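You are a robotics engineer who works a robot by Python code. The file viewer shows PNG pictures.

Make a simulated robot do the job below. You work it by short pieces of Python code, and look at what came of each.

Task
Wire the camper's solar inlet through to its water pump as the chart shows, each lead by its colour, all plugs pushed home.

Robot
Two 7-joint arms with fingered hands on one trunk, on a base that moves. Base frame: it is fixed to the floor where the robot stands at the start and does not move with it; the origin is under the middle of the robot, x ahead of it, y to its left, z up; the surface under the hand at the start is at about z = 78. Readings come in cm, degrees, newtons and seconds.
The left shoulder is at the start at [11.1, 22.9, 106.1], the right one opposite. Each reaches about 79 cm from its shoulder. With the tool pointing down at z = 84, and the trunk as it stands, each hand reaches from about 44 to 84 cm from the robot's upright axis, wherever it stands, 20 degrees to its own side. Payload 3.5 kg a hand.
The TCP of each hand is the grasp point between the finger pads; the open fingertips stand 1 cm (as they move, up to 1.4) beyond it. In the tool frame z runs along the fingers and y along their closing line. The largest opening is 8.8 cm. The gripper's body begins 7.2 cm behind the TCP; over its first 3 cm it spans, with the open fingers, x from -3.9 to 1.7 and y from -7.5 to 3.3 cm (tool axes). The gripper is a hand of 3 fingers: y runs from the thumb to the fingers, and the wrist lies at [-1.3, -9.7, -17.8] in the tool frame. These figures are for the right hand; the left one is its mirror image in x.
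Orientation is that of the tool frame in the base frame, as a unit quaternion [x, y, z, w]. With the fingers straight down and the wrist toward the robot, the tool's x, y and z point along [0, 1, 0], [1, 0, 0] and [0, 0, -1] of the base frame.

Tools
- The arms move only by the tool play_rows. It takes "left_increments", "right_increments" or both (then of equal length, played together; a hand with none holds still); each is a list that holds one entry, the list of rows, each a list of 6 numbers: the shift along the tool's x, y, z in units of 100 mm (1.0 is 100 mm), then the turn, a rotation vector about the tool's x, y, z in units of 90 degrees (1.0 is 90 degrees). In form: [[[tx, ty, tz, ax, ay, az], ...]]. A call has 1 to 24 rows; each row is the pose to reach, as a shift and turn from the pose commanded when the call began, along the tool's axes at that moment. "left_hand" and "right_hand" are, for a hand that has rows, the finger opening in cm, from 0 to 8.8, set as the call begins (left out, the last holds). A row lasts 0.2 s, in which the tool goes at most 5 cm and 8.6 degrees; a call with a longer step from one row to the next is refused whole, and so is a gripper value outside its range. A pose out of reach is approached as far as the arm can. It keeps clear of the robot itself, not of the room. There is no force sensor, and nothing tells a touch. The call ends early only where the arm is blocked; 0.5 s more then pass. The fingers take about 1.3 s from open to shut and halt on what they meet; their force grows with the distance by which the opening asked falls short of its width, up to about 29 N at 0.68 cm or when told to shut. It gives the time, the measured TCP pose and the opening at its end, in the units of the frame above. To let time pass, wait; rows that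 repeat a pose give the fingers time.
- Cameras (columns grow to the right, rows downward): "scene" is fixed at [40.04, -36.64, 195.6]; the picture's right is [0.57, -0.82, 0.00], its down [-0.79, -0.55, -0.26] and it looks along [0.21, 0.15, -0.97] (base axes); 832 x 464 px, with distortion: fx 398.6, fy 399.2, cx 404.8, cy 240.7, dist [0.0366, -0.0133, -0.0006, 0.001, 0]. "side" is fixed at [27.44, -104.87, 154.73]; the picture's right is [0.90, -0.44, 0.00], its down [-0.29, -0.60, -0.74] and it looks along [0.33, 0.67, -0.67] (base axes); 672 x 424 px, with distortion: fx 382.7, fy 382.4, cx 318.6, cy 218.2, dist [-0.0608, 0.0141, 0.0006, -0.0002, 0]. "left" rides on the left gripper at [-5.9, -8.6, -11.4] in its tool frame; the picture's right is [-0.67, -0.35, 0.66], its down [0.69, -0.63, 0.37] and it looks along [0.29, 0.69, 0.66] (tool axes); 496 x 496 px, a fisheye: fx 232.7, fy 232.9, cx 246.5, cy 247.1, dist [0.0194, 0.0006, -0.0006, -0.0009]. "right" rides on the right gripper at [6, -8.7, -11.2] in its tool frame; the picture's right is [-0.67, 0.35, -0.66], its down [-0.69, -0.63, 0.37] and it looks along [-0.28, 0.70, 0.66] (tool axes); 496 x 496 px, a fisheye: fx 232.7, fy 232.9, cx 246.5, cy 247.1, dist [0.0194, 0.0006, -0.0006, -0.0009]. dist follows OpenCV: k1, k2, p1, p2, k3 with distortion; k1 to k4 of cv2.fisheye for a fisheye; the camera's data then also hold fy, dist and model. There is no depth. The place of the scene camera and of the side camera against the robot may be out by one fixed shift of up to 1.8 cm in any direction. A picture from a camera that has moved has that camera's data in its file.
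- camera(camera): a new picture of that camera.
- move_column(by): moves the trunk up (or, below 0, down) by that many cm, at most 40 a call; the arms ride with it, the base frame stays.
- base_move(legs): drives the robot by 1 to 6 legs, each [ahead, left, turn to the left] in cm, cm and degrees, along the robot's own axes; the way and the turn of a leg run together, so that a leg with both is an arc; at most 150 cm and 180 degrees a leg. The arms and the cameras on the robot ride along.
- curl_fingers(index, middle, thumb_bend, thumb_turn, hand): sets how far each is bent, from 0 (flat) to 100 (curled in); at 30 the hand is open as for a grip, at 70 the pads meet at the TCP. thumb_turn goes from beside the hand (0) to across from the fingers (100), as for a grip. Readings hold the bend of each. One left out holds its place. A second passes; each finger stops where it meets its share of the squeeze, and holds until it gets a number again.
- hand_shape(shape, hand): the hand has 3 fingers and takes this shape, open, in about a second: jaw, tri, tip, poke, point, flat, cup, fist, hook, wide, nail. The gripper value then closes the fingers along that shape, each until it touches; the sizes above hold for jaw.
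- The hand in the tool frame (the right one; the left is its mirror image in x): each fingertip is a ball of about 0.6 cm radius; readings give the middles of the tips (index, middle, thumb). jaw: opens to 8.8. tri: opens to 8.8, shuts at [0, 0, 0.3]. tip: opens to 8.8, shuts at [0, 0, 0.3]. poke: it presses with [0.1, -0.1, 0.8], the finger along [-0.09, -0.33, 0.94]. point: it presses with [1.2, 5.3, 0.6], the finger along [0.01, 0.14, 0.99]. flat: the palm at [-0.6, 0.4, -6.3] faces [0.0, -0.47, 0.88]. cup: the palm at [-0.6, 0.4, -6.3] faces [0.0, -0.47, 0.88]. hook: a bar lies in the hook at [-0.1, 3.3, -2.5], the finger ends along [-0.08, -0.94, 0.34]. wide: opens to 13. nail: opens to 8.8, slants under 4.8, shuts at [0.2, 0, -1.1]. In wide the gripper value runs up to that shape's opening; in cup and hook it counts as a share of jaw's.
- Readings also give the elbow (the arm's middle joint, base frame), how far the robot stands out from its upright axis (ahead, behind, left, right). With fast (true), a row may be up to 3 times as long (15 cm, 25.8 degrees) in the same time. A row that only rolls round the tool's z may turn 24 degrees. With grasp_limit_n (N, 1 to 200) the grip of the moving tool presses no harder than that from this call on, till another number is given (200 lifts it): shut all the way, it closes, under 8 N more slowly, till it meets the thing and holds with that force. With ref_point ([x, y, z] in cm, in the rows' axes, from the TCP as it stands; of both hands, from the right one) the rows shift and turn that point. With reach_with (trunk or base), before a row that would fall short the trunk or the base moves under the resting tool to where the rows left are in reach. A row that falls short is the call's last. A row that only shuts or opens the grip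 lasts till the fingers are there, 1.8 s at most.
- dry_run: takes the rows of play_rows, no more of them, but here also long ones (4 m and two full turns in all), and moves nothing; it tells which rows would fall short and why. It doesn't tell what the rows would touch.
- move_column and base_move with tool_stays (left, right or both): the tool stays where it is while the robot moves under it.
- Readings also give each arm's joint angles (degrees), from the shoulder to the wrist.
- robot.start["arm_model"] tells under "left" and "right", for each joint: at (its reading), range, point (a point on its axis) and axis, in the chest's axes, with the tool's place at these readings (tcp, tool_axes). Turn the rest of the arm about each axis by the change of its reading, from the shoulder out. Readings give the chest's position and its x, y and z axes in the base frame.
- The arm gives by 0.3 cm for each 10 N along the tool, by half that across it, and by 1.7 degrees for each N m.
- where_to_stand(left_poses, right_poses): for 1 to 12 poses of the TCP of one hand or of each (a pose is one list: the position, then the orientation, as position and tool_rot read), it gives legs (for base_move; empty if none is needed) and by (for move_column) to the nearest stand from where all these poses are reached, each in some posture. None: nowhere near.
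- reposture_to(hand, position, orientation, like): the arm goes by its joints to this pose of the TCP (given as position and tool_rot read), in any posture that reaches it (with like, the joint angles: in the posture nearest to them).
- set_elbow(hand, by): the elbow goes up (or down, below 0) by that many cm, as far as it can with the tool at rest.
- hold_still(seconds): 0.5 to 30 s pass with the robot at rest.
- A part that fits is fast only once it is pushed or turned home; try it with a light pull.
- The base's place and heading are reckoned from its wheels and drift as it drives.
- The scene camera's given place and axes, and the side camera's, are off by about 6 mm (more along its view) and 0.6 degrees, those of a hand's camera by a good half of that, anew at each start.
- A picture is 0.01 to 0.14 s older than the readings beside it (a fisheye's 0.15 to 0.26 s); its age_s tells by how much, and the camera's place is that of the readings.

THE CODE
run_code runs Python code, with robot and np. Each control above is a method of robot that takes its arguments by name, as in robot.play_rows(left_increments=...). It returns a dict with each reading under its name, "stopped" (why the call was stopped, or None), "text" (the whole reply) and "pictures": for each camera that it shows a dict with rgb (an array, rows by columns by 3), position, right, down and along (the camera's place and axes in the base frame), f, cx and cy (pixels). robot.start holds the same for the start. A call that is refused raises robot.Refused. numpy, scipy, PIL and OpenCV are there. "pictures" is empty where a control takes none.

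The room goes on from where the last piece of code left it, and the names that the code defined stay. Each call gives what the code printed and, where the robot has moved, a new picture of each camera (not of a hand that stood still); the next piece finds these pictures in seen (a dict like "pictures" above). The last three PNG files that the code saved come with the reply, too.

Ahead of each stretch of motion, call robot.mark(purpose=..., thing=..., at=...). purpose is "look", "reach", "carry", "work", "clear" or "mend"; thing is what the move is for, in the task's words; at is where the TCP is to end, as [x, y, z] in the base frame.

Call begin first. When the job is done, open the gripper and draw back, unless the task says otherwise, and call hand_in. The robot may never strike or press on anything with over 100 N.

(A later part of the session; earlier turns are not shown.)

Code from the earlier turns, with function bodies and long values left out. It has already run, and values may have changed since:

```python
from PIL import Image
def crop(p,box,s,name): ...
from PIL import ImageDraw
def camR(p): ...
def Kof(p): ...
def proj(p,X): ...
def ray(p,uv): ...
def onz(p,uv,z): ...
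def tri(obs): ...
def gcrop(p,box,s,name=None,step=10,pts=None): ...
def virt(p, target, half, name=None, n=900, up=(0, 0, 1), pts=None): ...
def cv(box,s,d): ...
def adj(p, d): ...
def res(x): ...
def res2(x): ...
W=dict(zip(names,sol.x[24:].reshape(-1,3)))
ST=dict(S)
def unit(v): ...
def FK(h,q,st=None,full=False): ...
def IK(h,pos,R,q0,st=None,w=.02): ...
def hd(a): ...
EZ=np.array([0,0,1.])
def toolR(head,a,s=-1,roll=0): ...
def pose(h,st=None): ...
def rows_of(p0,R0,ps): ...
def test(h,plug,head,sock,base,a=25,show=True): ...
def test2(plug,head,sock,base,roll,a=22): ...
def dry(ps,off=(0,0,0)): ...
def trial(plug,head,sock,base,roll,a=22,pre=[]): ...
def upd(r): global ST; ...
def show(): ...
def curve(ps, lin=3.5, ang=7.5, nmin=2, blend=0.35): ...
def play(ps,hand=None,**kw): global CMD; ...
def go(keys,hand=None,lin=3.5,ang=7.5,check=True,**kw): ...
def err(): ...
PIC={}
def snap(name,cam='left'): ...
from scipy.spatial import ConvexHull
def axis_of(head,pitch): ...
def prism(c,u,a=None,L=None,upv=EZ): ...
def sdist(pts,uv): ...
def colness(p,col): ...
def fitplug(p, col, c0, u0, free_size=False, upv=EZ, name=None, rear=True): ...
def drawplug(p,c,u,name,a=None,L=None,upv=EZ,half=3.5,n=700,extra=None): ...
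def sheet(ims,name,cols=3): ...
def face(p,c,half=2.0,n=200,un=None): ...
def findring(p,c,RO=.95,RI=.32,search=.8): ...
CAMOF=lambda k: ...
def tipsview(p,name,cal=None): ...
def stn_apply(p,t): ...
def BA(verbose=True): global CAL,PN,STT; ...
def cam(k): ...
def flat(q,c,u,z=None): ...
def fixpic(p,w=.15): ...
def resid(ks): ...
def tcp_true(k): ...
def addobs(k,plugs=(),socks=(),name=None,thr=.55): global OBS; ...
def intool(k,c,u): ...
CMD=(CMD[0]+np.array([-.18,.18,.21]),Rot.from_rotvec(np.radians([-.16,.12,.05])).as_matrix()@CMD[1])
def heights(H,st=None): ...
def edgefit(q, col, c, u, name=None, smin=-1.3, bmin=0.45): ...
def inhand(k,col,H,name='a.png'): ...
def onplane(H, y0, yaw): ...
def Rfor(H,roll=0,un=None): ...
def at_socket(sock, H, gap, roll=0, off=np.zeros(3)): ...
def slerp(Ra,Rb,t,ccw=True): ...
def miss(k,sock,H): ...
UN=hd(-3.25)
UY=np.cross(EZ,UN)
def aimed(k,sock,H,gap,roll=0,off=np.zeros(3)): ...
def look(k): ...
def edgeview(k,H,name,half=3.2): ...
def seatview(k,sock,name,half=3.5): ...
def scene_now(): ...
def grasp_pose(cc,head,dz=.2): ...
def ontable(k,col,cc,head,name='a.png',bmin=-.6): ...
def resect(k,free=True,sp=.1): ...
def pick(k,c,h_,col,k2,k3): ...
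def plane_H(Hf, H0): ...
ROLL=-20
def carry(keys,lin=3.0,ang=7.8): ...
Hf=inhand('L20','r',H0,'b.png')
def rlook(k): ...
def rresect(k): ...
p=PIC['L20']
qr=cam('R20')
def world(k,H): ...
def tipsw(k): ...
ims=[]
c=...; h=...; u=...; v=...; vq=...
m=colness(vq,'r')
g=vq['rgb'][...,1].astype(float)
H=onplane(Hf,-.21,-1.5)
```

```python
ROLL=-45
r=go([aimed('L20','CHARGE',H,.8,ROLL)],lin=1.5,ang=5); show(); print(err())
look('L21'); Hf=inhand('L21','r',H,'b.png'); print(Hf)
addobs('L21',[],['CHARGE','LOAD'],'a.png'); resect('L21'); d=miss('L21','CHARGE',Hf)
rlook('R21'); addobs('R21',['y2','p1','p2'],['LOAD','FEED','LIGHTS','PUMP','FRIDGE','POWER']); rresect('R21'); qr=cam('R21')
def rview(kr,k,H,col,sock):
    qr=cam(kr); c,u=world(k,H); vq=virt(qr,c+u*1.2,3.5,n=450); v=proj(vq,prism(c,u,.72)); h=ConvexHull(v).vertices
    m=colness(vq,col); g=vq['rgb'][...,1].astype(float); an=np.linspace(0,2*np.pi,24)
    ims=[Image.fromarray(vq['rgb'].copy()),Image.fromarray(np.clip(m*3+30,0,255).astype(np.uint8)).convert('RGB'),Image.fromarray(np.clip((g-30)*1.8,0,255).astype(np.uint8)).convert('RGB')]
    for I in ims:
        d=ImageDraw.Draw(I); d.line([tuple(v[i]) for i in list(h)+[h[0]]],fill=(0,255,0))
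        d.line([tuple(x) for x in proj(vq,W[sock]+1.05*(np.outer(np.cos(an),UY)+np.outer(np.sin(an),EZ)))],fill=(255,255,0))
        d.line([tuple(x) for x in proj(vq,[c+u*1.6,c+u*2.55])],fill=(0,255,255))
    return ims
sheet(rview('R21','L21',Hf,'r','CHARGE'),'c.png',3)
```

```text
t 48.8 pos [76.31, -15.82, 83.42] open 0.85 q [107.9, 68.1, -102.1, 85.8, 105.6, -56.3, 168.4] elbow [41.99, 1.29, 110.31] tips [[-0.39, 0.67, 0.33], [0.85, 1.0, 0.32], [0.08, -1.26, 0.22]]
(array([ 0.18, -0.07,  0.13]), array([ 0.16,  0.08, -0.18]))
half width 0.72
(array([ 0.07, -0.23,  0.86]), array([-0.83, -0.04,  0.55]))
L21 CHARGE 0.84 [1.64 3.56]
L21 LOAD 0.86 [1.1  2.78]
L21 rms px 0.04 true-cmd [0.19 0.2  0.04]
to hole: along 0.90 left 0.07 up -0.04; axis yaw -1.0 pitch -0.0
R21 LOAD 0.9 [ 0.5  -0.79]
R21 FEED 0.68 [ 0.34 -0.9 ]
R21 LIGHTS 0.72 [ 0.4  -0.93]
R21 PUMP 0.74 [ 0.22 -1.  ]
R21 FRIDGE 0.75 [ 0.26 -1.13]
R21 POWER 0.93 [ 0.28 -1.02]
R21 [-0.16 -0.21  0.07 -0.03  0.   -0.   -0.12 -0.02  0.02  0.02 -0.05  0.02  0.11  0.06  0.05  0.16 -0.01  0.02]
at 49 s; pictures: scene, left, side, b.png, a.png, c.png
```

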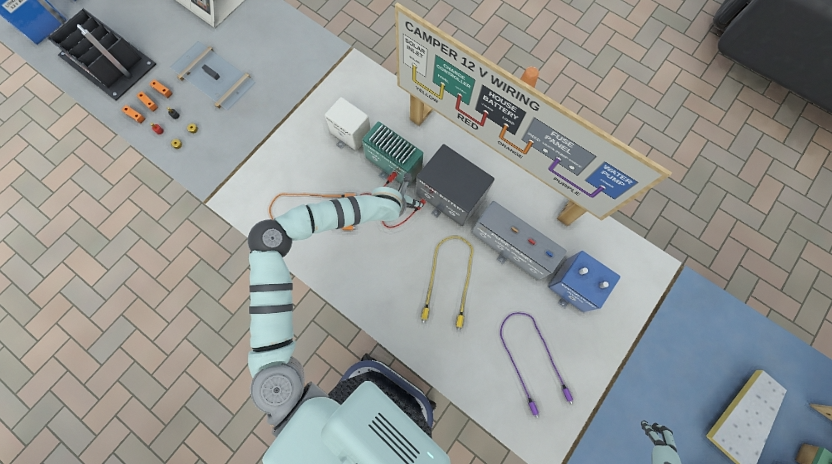

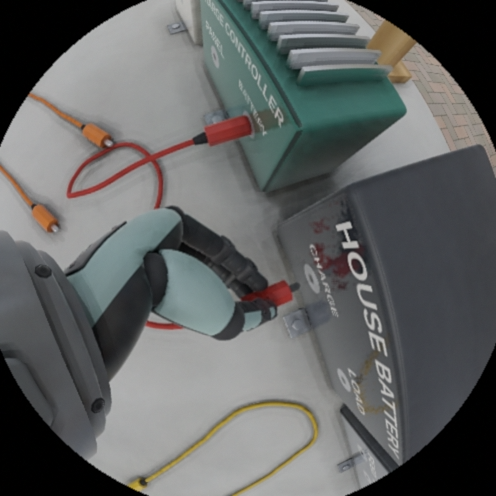

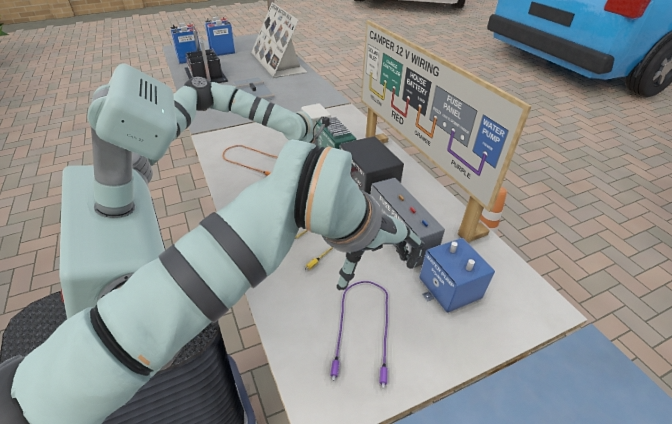

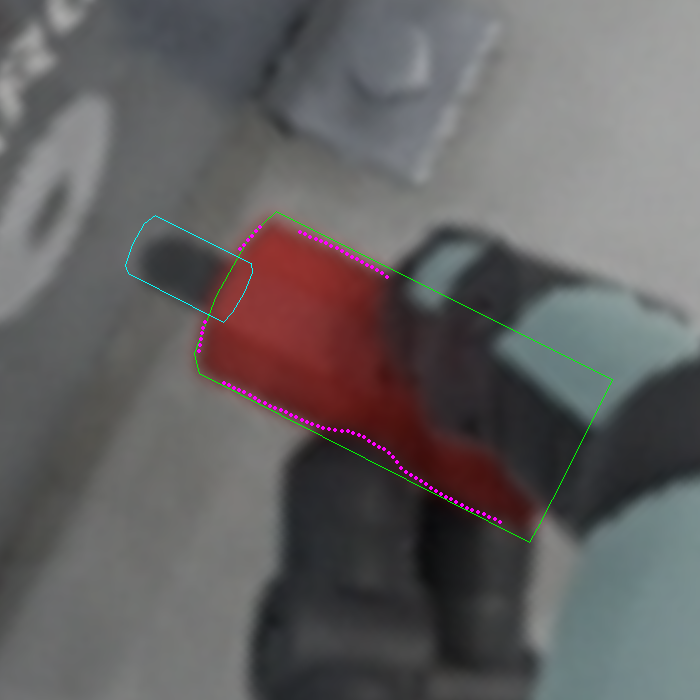

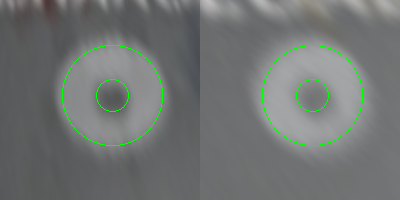

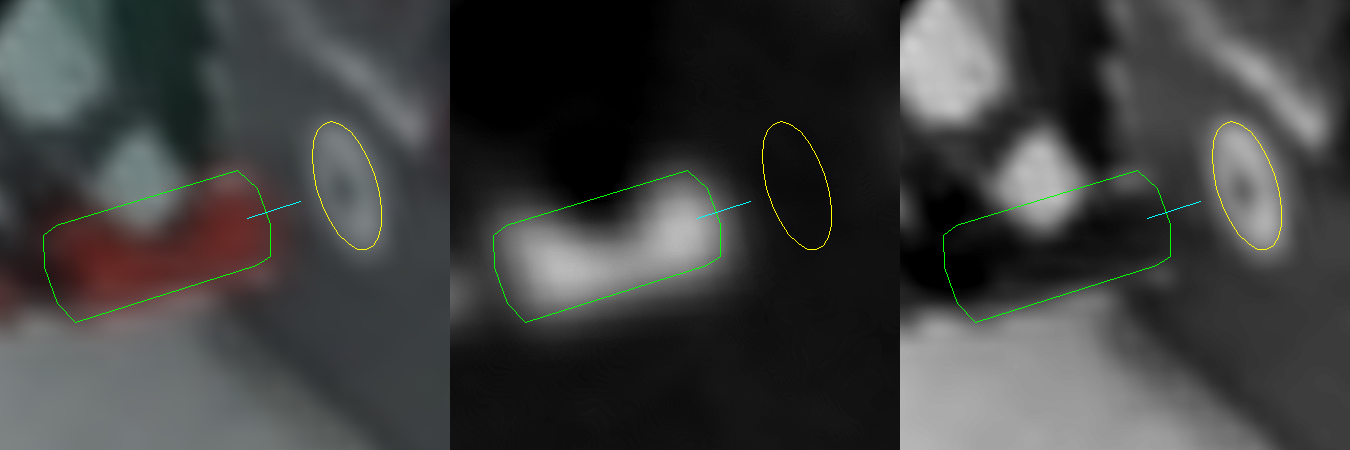

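```python
H=Hf
robot.mark(purpose='work',thing='red lead, second plug',at=[float(v) for v in at_socket('CHARGE',H,-.95,ROLL)[0]])
C0=aimed('L21','CHARGE',H,0,ROLL)   # commanded pose with the pin's tip at the hole
r=play([(C0[0]+UN*s,C0[1]) for s in(-.5,-.15,.15,.45)]); show(); print(err())
look('L22'); H2=inhand('L22','r',H,'b.png'); print(H2)
addobs('L22',[],['PANEL','LOAD'],'a.png'); resect('L22',free=False); d=miss('L22','CHARGE',H2)
edgeview('L22',H,'c.png')
```

```text
t 50.1 pos [77.48, -15.83, 83.19] open 0.92 q [107.8, 65.6, -103.0, 81.6, 107.3, -55.2, 166.7] elbow [42.81, 0.21, 110.34] tips [[-0.41, 0.57, 0.24], [0.85, 1.0, 0.32], [0.07, -1.25, 0.24]]
(array([ 0.01, -0.02, -0.05]), array([ 0.02, -0.13, -0.07]))
half width 0.724
(array([ 0.13, -0.26,  0.84]), array([-0.83, -0.06,  0.56]))
L22 PANEL 0.84 [1.79 3.16]
L22 LOAD 0.88 [1.33 1.61]
L22 rms px 0.16 true-cmd [-0.05  0.29  0.07]
to hole: along -0.15 left 0.00 up -0.07; axis yaw -0.9 pitch 0.5
at 50 s; pictures: scene, left, side, b.png, a.png, c.png
```

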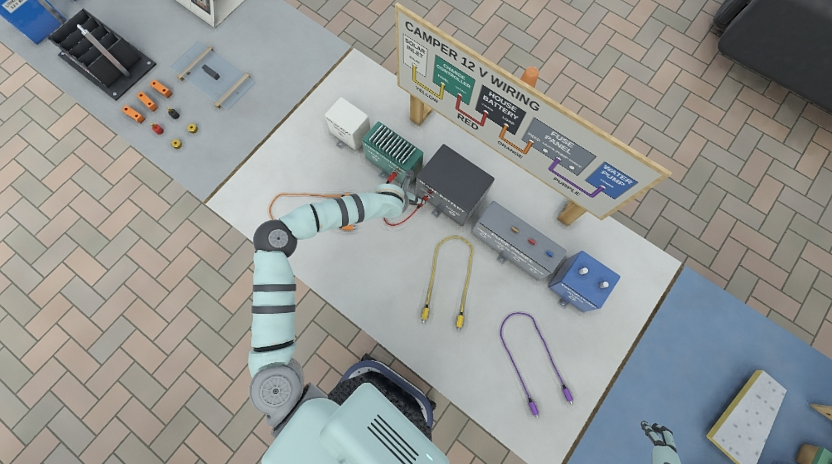

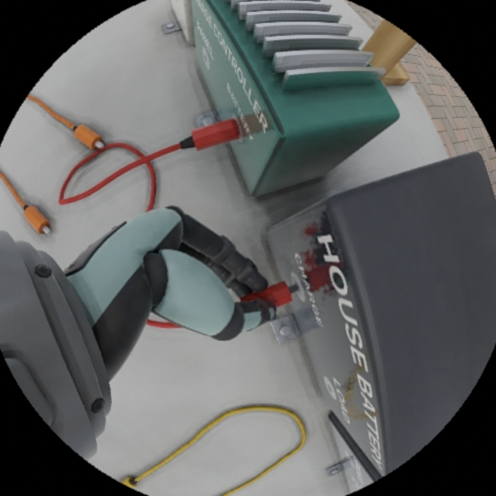

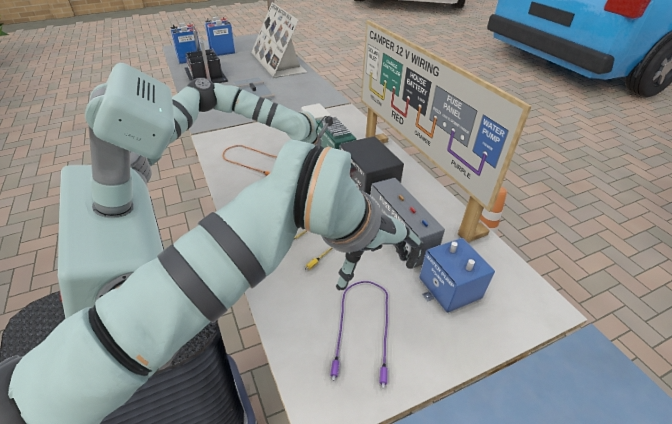

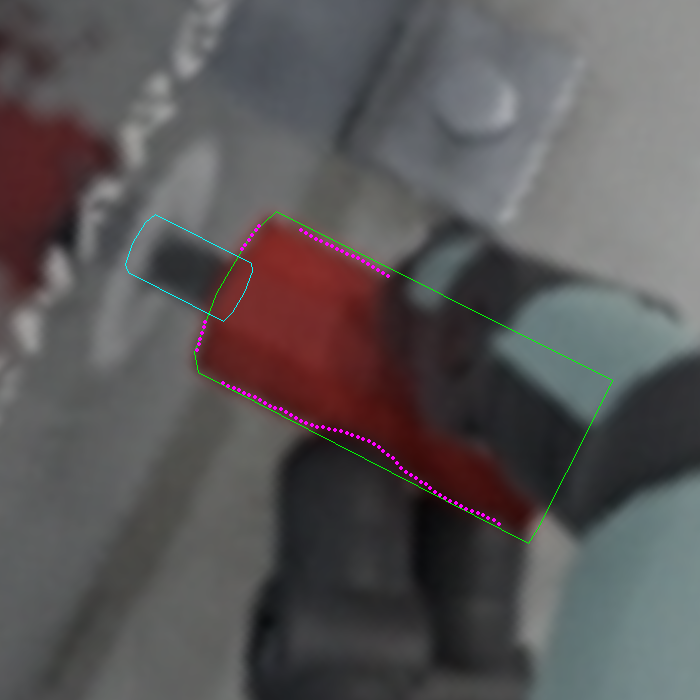

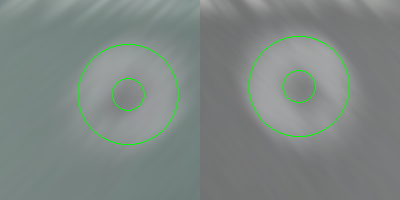

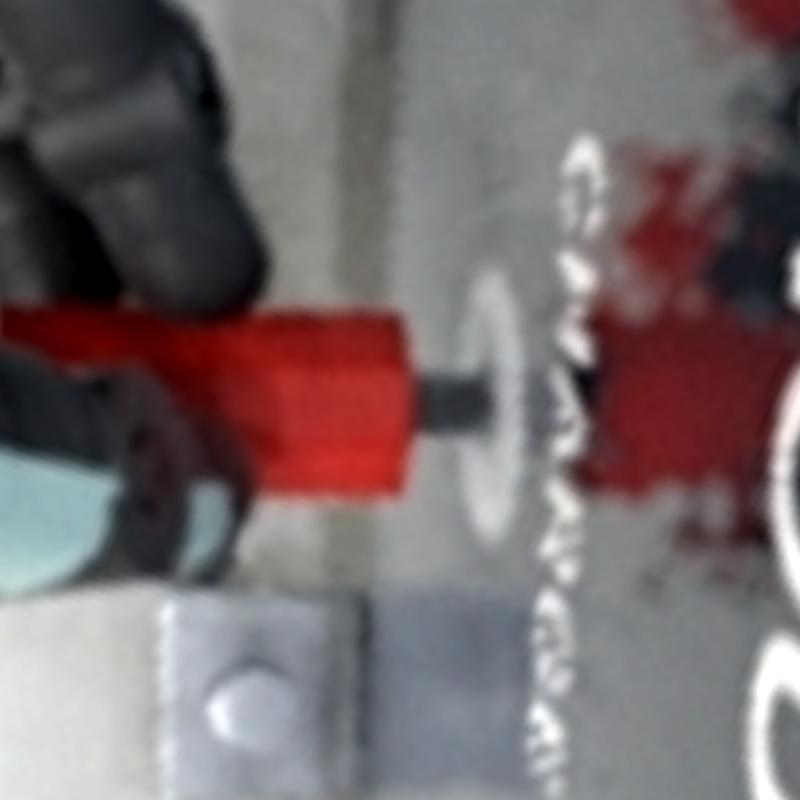

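```python
r=play([(C0[0]+UN*s,C0[1]) for s in(.75,1.05,1.3,1.5,1.55)],hand=0,grasp_limit_n=21); show(); print(err())
look('L23'); H2=inhand('L23','r',H2,None); print(H2)
addobs('L23',[],['PANEL','LOAD']); resect('L23',free=False); d=miss('L23','CHARGE',H2)
edgeview('L23',H,'c.png')
```

```text
t 51.5 pos [78.48, -15.67, 83.56] open 0.44 q [107.2, 63.9, -102.0, 77.7, 109.5, -56.1, 164.1] elbow [43.34, -0.17, 109.63] tips [[-0.48, -0.26, -0.03], [0.97, 1.13, 0.47], [0.35, -0.51, 0.0]]
(array([-0.09,  0.2 ,  0.32]), array([-0.07, -0.09, -0.24]))
Traceback (most recent call last):
  File "code51", line 3, in <module>
    look('L23'); H2=inhand('L23','r',H2,None); print(H2)
                    ~~~~~~^^^^^^^^^^^^^^^^^^^
  File "code30", line 29, in inhand
    p=PIC[k]; q=cam(k); c,u,w=edgefit(q,col,tcp_true(k)+p['Rt']@H[0],p['Rt']@H[1],name=name); print('half width',round(w,3)); return intool(k,c,u)
                              ~~~~~~~^^^^^^^^^^^^^^^^^^^^^^^^^^^^^^^^^^^^^^^^^^^^^^^^^^^^^^^
  File "code30", line 22, in edgefit
    s=least_squares(lambda x:np.r_[x[0]+x[1]*a[:,0]+x[2]-a[:,1],x[0]+x[1]*b[:,0]-x[2]-b[:,1]],[0,0,.77],loss='soft_l1',f_scale=.02); x=s.x
  File "code30", line 22, in <lambda>
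    s=least_squares(lambda x:np.r_[x[0]+x[1]*a[:,0]+x[2]-a[:,1],x[0]+x[1]*b[:,0]-x[2]-b[:,1]],[0,0,.77],loss='soft_l1',f_scale=.02); x=s.x
                                                                          ~^^^^^
IndexError: too many indices for array: array is 1-dimensional, but 2 were indexed
at 51 s; pictures: scene, left, side
```

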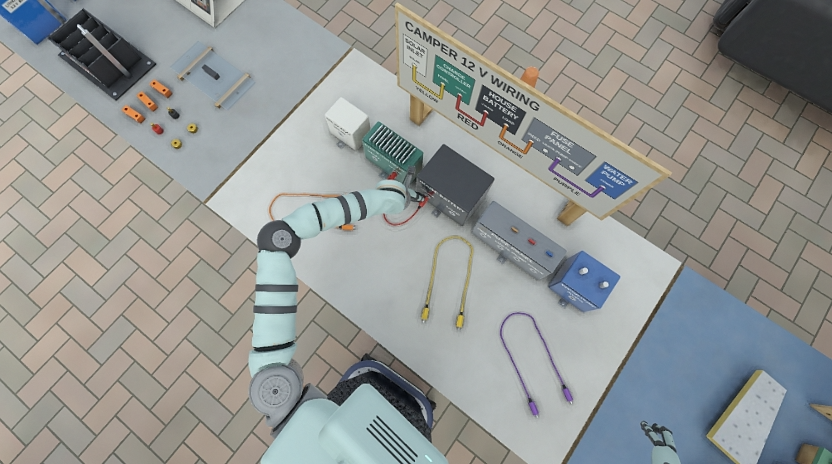

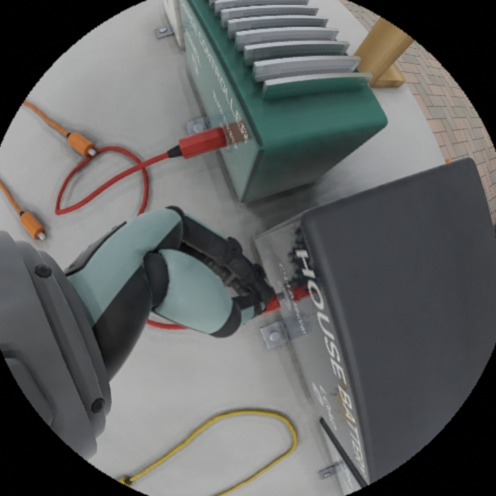

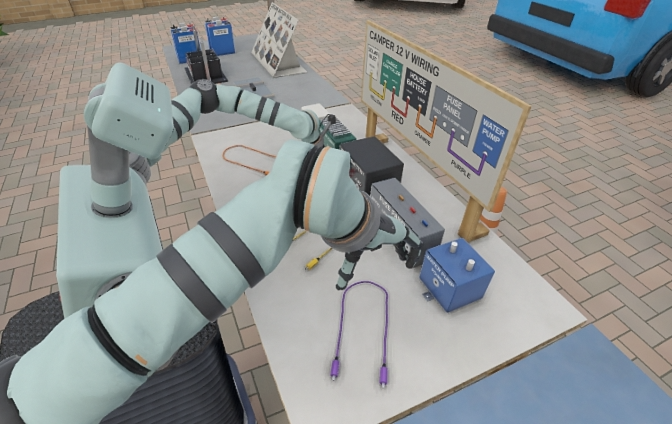

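```python
addobs('L23',[],['PANEL','LOAD'],'a.png'); resect('L23',free=False)
edgeview('L23',H,'c.png',half=4)
rlook('R23'); addobs('R23',['y2','p1','p2'],['LOAD','FEED','LIGHTS','PUMP','FRIDGE','POWER']); rresect('R23')
Hs=intool('L23',W['CHARGE']-UN*2.2,UN); print(Hs,heights(Hs))
sheet(rview('R23','L23',Hs,'r','CHARGE'),'b.png',3)
```

```text
L23 PANEL 0.72 [0.93 1.89]
L23 LOAD 0.78 [1.61 2.57]
L23 rms px 0.15 true-cmd [-0.1   0.47  0.28]
R23 LOAD 0.91 [-0.22 -0.41]
R23 FEED 0.77 [-0.3  -0.51]
R23 LIGHTS 0.76 [-0.29 -0.5 ]
R23 PUMP 0.75 [-0.49 -0.57]
R23 FRIDGE 0.74 [-0.52 -0.76]
R23 POWER 0.89 [-0.5  -0.64]
R23 [-0.13 -0.13  0.09 -0.05 -0.01  0.13 -0.02  0.02 -0.    0.04 -0.06 -0.02  0.09  0.    0.08  0.14 -0.04 -0.08]
(array([ 1.01, -0.21,  0.66]), array([-0.83, -0.04,  0.55])) (array([1.4 , 0.18, 0.92]), array([ 0.86, -0.13,  0.19]))
at 51 s; pictures: a.png, c.png, b.png
```

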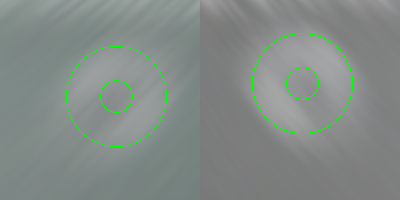

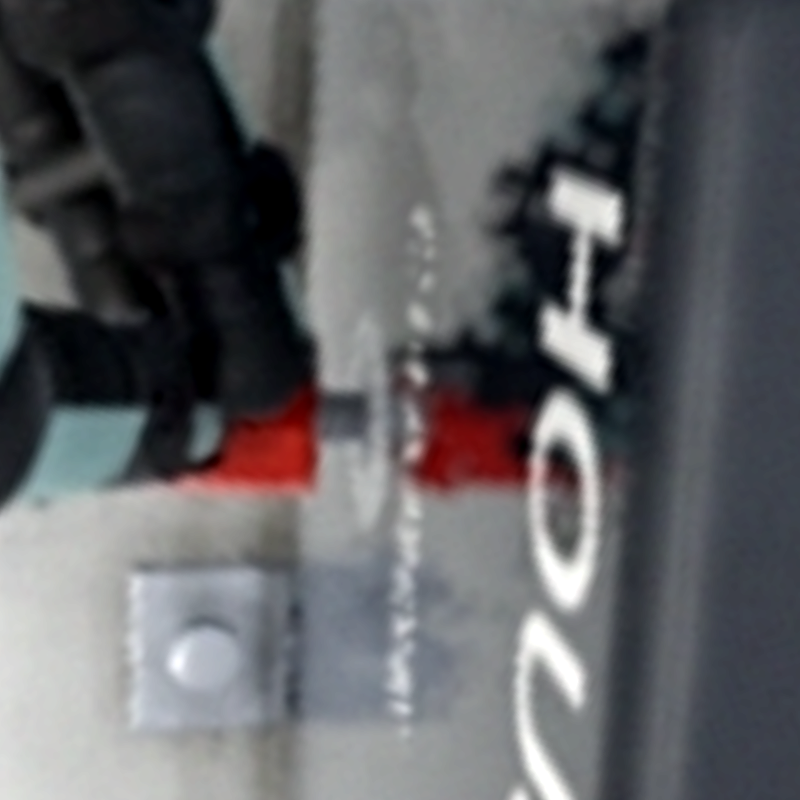

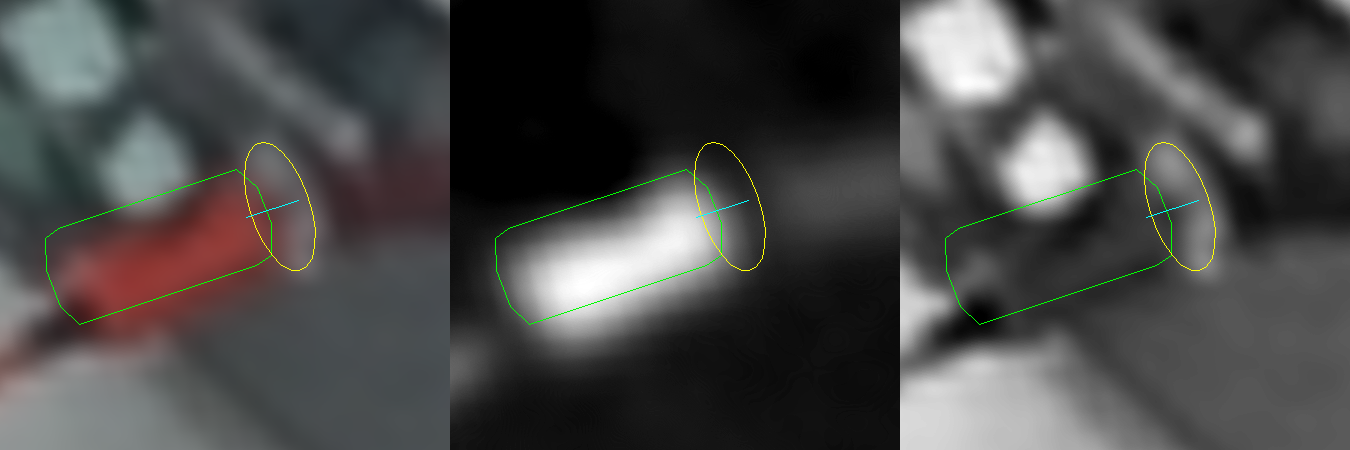

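```python
robot.mark(purpose='mend',thing='red lead, second plug',at=[float(v) for v in at_socket('CHARGE',H,-.95,ROLL)[0]])
r=play([(CMD[0]-UN*.1,CMD[1])]*2,hand=2.9); show(); print(err())
Hn=(np.array([-.25,-.22,.36]),np.array([-np.cos(np.radians(16)),0,np.sin(np.radians(16))]))
look('L24'); addobs('L24',[],['PANEL','LOAD']); resect('L24')
edgeview('L24',H,'c.png',half=4)
q=cam('L24'); c,u,w=edgefit(q,'r',W['CHARGE']-UN*2.15,UN,name='a.png',bmin=0); print(c-W['CHARGE'],(c-W['CHARGE'])@UN,u,w)
rlook('R24'); addobs('R24',['y2','p1','p2'],['LOAD','FEED','LIGHTS','PUMP','FRIDGE','POWER']); rresect('R24')
sheet(rview('R24','L24',intool('L24',c,u),'r','CHARGE'),'b.png',3)
```

```text
t 52.5 pos [78.57, -15.9, 83.32] open 3.0 q [107.3, 63.8, -102.2, 78.2, 108.8, -55.8, 164.9] elbow [43.47, -0.44, 109.85] tips [[-0.48, 2.09, 0.36], [0.86, 2.07, 0.28], [0.04, -2.19, 0.31]]
(array([ 0.1 , -0.03,  0.08]), array([ 0.15, -0.16, -0.14]))
L24 PANEL 0.48 [-1.33  0.86]
L24 LOAD 0.55 [-0.49  2.85]
[-2.43  0.    0.03] -2.4298234326045716 [ 1.   -0.06  0.  ] 0.7451114012000462
R24 LOAD 0.84 [-0.35 -0.66]
R24 FEED 0.73 [-0.63 -0.76]
R24 LIGHTS 0.71 [-0.55 -0.73]
R24 PUMP 0.7 [-0.71 -0.83]
R24 FRIDGE 0.75 [-0.73 -0.93]
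R24 POWER 0.89 [-0.66 -0.81]
R24 [-0.16 -0.18  0.07 -0.12  0.04  0.1  -0.14  0.    0.07  0.04 -0.05 -0.02  0.08  0.05  0.08  0.13 -0.04  0.  ]
at 53 s; pictures: scene, left, side, c.png, a.png, b.png
```

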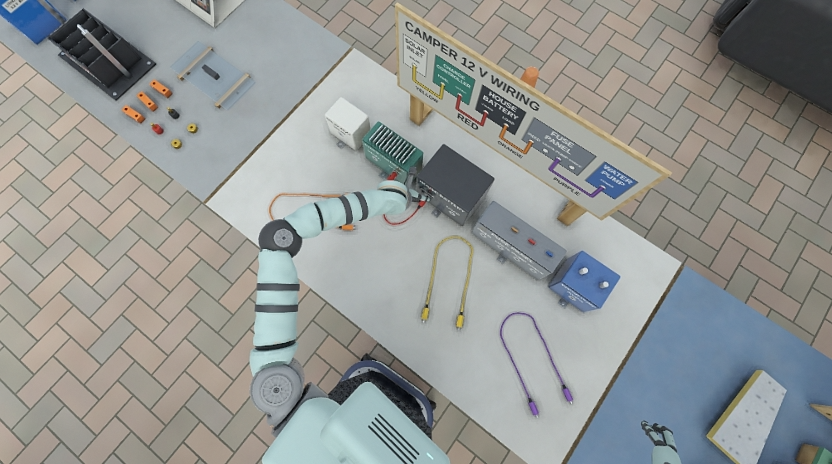

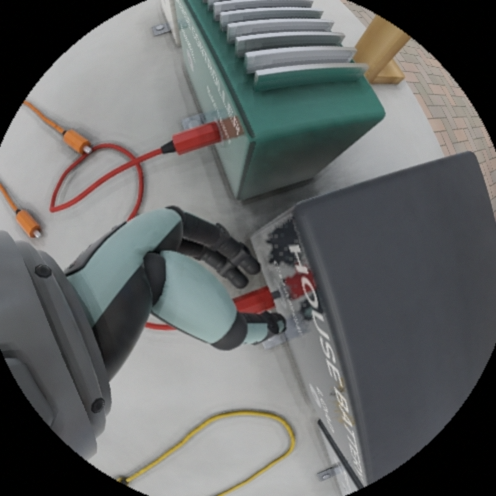

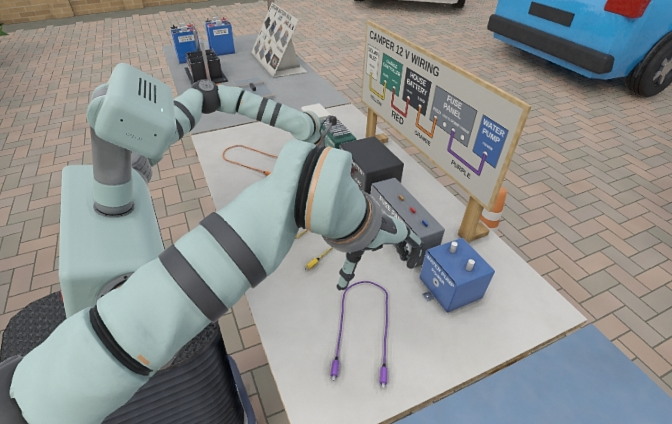

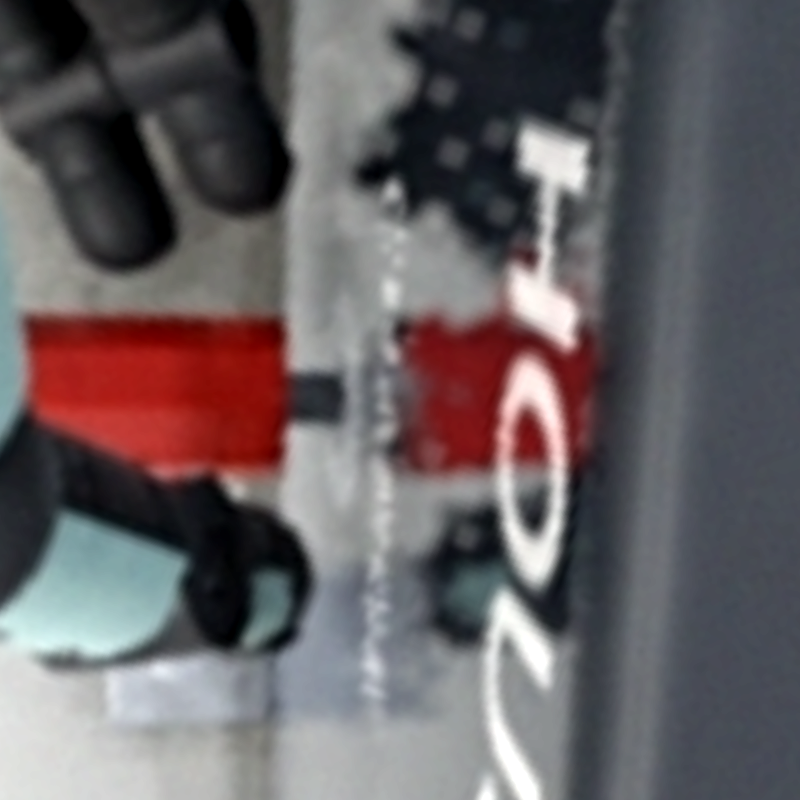

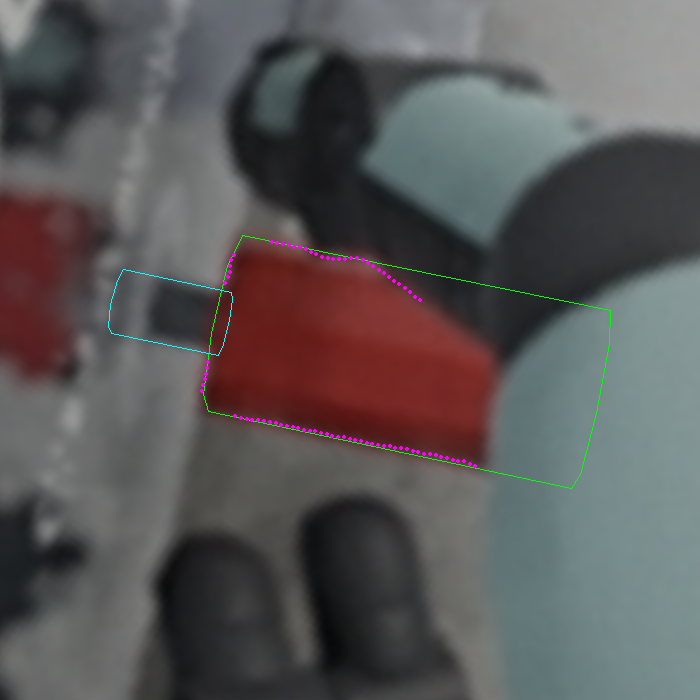

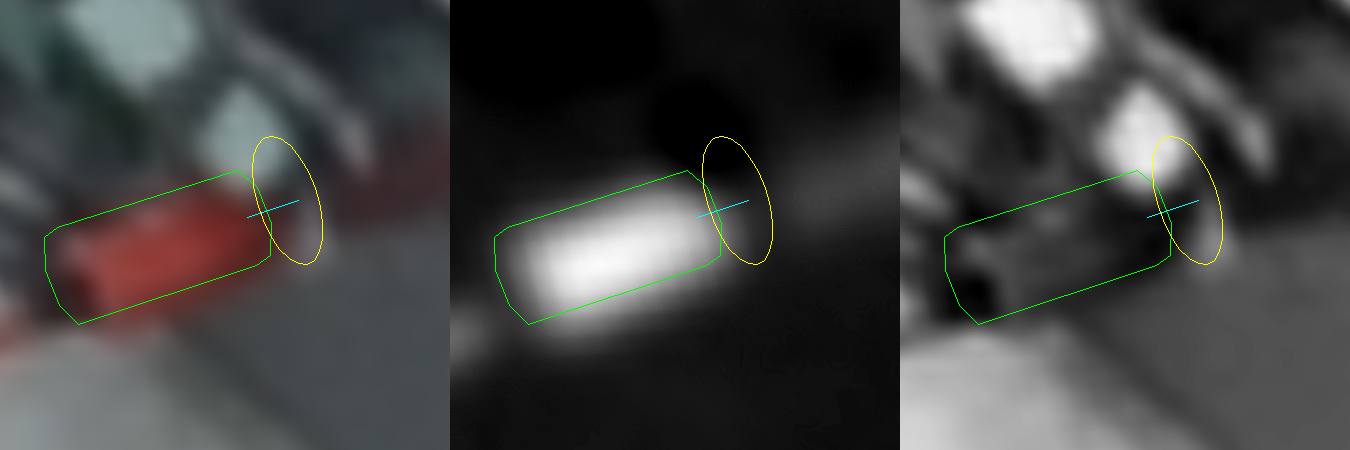

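```python
T=aimed('L21','CHARGE',Hn,-.32,ROLL,off=-EZ*.05); print(T[0]-CMD[0])
r=go([T],lin=.8,ang=5); show(); print(err())
r=play([CMD,CMD],hand=0,grasp_limit_n=22); show(); print(err())
look('L25'); addobs('L25',[],['PANEL','LOAD']); resect('L25')
H=inhand('L25','r',Hn,'a.png'); print(H,heights(H)); edgeview('L25',Hn,'c.png')
```

```text
[-1.06 -0.27 -0.39]
t 54.0 pos [77.62, -16.12, 82.85] open 2.87 q [104.0, 59.5, -95.6, 64.6, 128.9, -72.2, 140.9] elbow [44.53, -2.0, 108.11] tips [[-0.54, 2.01, 0.29], [0.91, 2.0, 0.29], [-0.04, -2.12, 0.3]]
(array([ 0.21,  0.02, -0.  ]), array([ 0.03,  0.04, -0.08]))
t 55.5 pos [77.56, -16.17, 82.77] open 1.34 q [103.9, 59.6, -95.7, 64.8, 128.7, -72.1, 141.1] elbow [44.53, -2.0, 108.11] tips [[-0.82, 0.84, 0.33], [0.84, 1.05, 0.23], [0.03, -1.32, 0.24]]
(array([ 0.15, -0.03, -0.08]), array([ 0.03,  0.04, -0.08]))
L25 PANEL 0.23 [2.47 3.17]
L25 LOAD 0.25 [3.29 5.49]
half width 0.756
(array([-0.29, -0.26,  0.4 ]), array([-0.96, -0.02,  0.29])) (array([ 0.22, -0.16,  0.06]), array([ 0.47, -1.15, -0.33]))
at 56 s; pictures: scene, left, side, a.png, c.png
```

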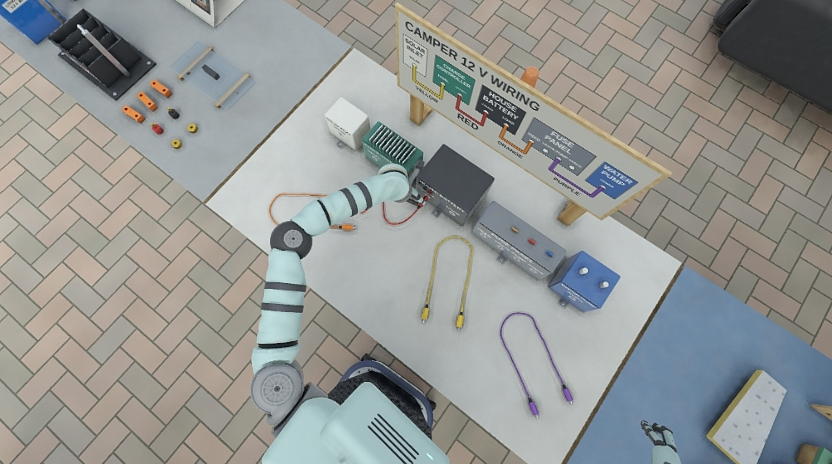

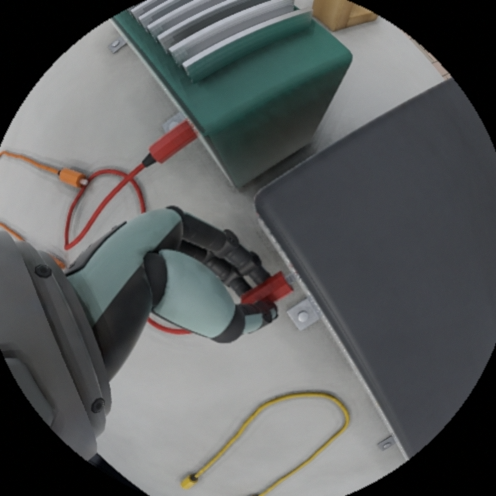

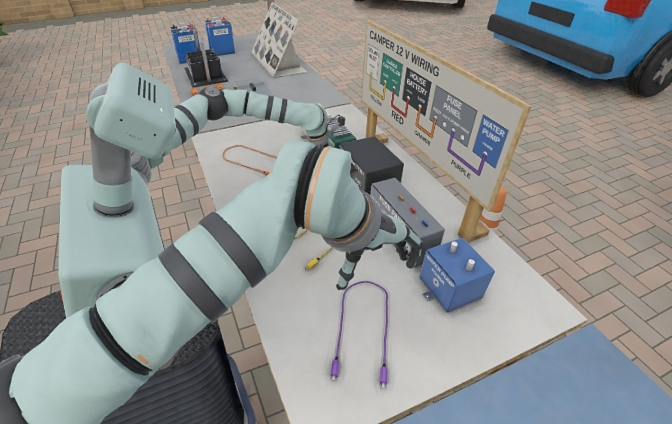

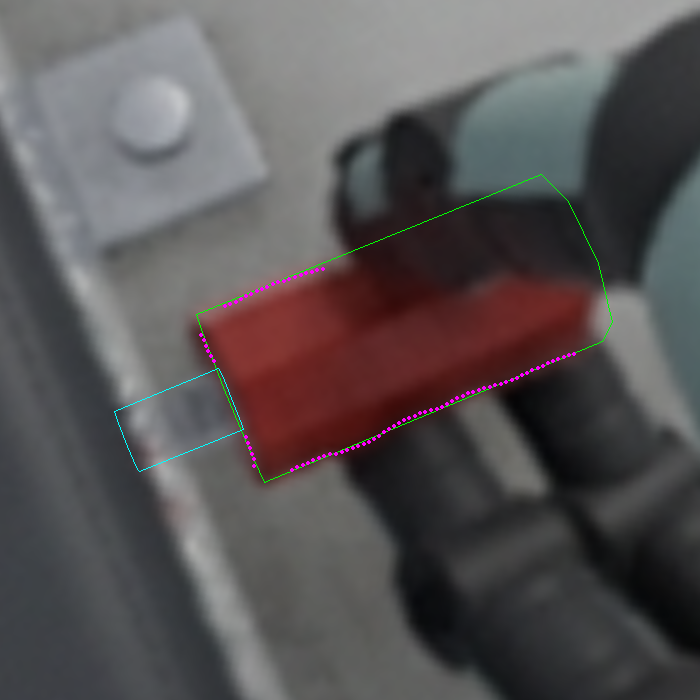

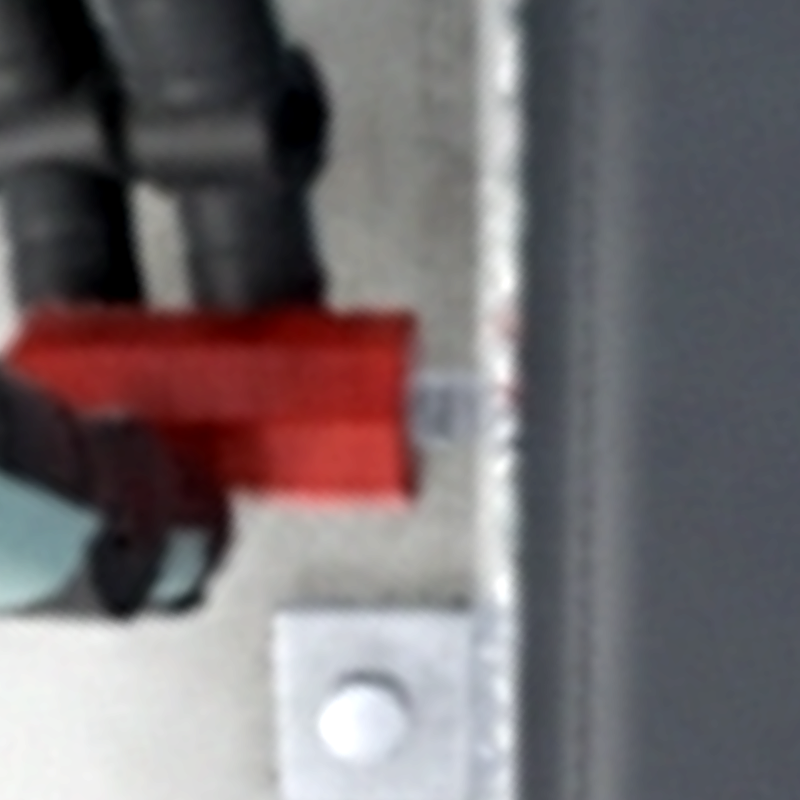

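```python
robot.mark(purpose='work',thing='red lead, second plug',at=[float(v) for v in CMD[0]+UN*.6])
C0=CMD
r=play([(C0[0]+UN*s,C0[1]) for s in(.35,.7,1.0,1.25,1.35,1.35)]); show(); print(err())
look('L26'); edgeview('L26',Hn,'a.png')
r=play([(C0[0]+UN*s,C0[1]) for s in(.95,.6,.4)]); show(); print(err())
look('L27'); edgeview('L27',Hn,'c.png')
```

```text
t 57.2 pos [78.52, -15.86, 82.97] open 0.9 q [103.3, 56.7, -94.8, 58.7, 130.5, -74.1, 138.5] elbow [45.61, -2.94, 107.63] tips [[-0.57, 0.56, 0.16], [0.84, 1.05, 0.23], [0.68, -1.09, 0.07]]
(array([-0.24,  0.36,  0.12]), array([ 0.2 ,  0.17, -0.37]))
t 58.3 pos [78.06, -16.08, 83.0] open 0.89 q [103.7, 58.9, -95.1, 63.1, 128.9, -72.5, 140.4] elbow [44.86, -2.04, 108.11] tips [[-0.11, 0.59, 0.17], [0.97, 0.79, 0.2], [0.35, -1.16, 0.2]]
(array([0.25, 0.08, 0.15]), array([ 0.16, -0.32, -0.04]))
at 58 s; pictures: scene, left, side, a.png, c.png
```

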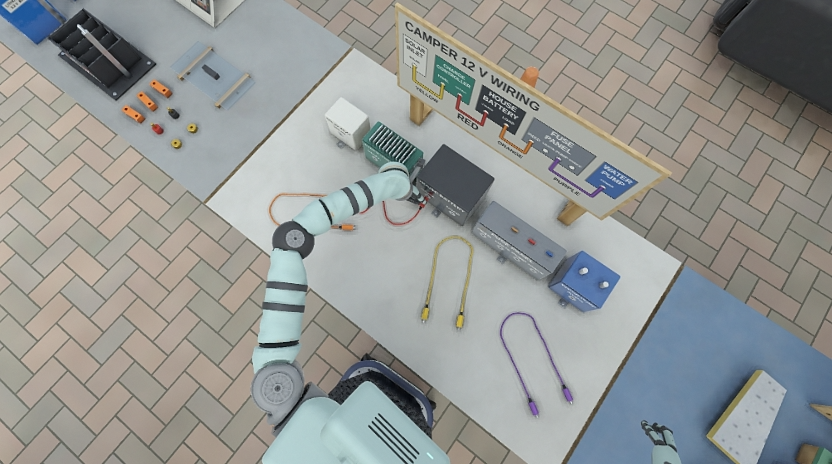

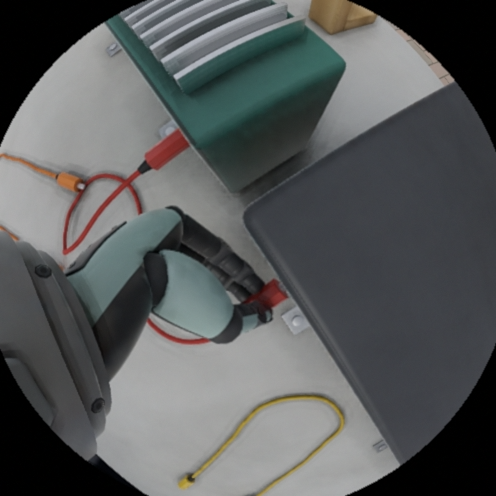

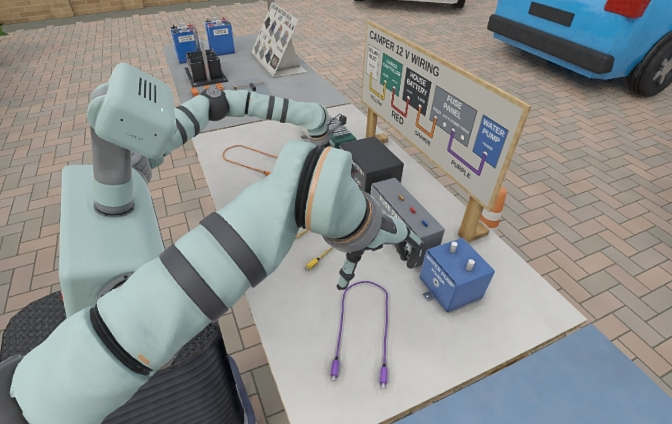

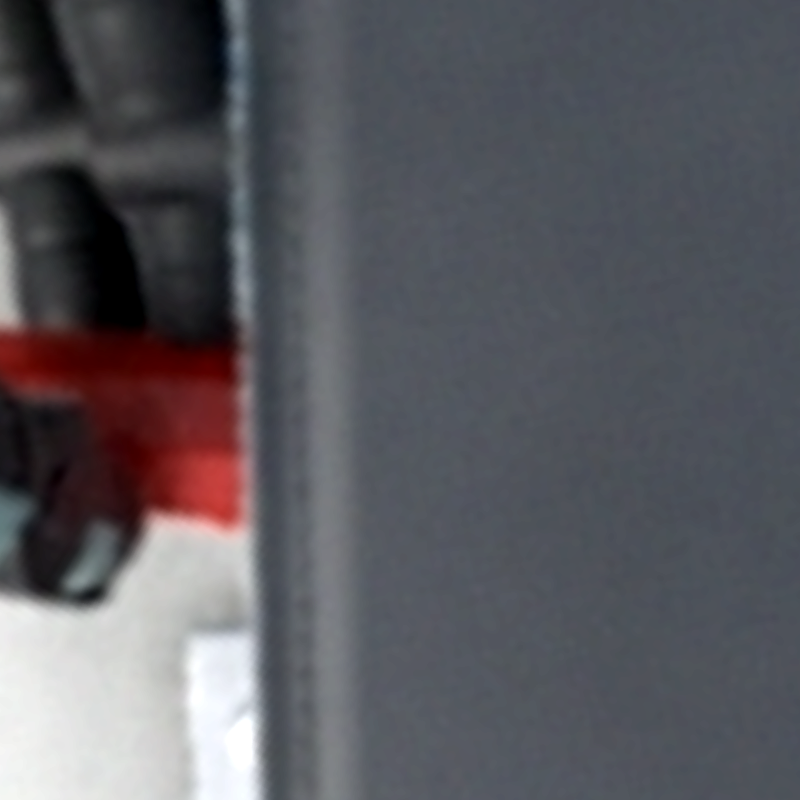

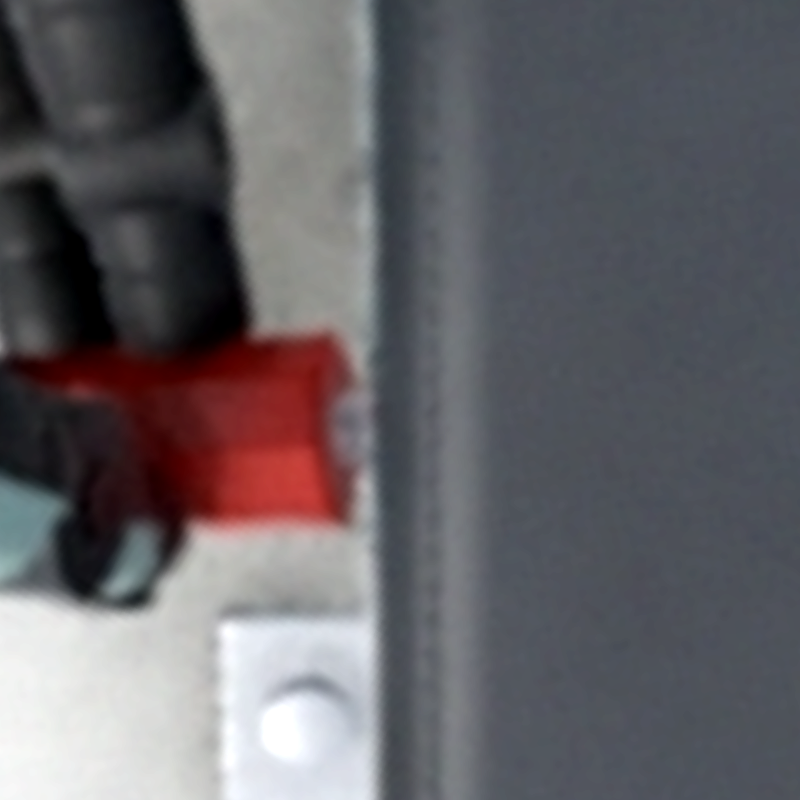

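```python
rlook('R27'); addobs('R27',['y2','p1','p2'],['LOAD','FEED','LIGHTS','PUMP','FRIDGE','POWER']); rresect('R27')
resect('L27'); q=cam('L27'); print(tcp_true('L27')-CMD[0])
def anchored(yaw,pitch,gap,sock='CHARGE'):
    u=axis_of(-3.25+yaw,pitch); return W[sock]-u*(gap+1.6),u
ims=[]
for yaw,pit in((0,0),(6,9)):
    c,u=anchored(yaw,pit,.62); ims+=rview('R27','L27',intool('L27',c,u),'r','CHARGE')
sheet(ims,'b.png',3)
ims=[]
for yaw,pit in((0,0),(6,9)):
    c,u=anchored(yaw,pit,.62); ims.append(drawplug(q,c,u,1,a=.72,half=2.6,n=600,upv=-q['Rt'][:,2]))
sheet(ims,'a.png',2)
qs=scene_now(); c,u=anchored(0,0,.62); drawplug(qs,c,u,'c.png',half=6)
```

```text
R27 LOAD 0.89 [-0.36  0.14]
R27 FEED 0.67 [-0.6   0.12]
R27 LIGHTS 0.71 [-0.5  0.1]
R27 PUMP 0.71 [-0.68  0.06]
R27 FRIDGE 0.74 [-0.6   0.02]
R27 POWER 0.92 [-0.64  0.07]
R27 [-0.12 -0.16  0.01 -0.15  0.04  0.19 -0.13  0.02  0.08  0.02 -0.04  0.02  0.12  0.04  0.02  0.07  0.02 -0.04]
[0.14 0.07 0.09]
at 58 s; pictures: b.png, a.png, c.png
```

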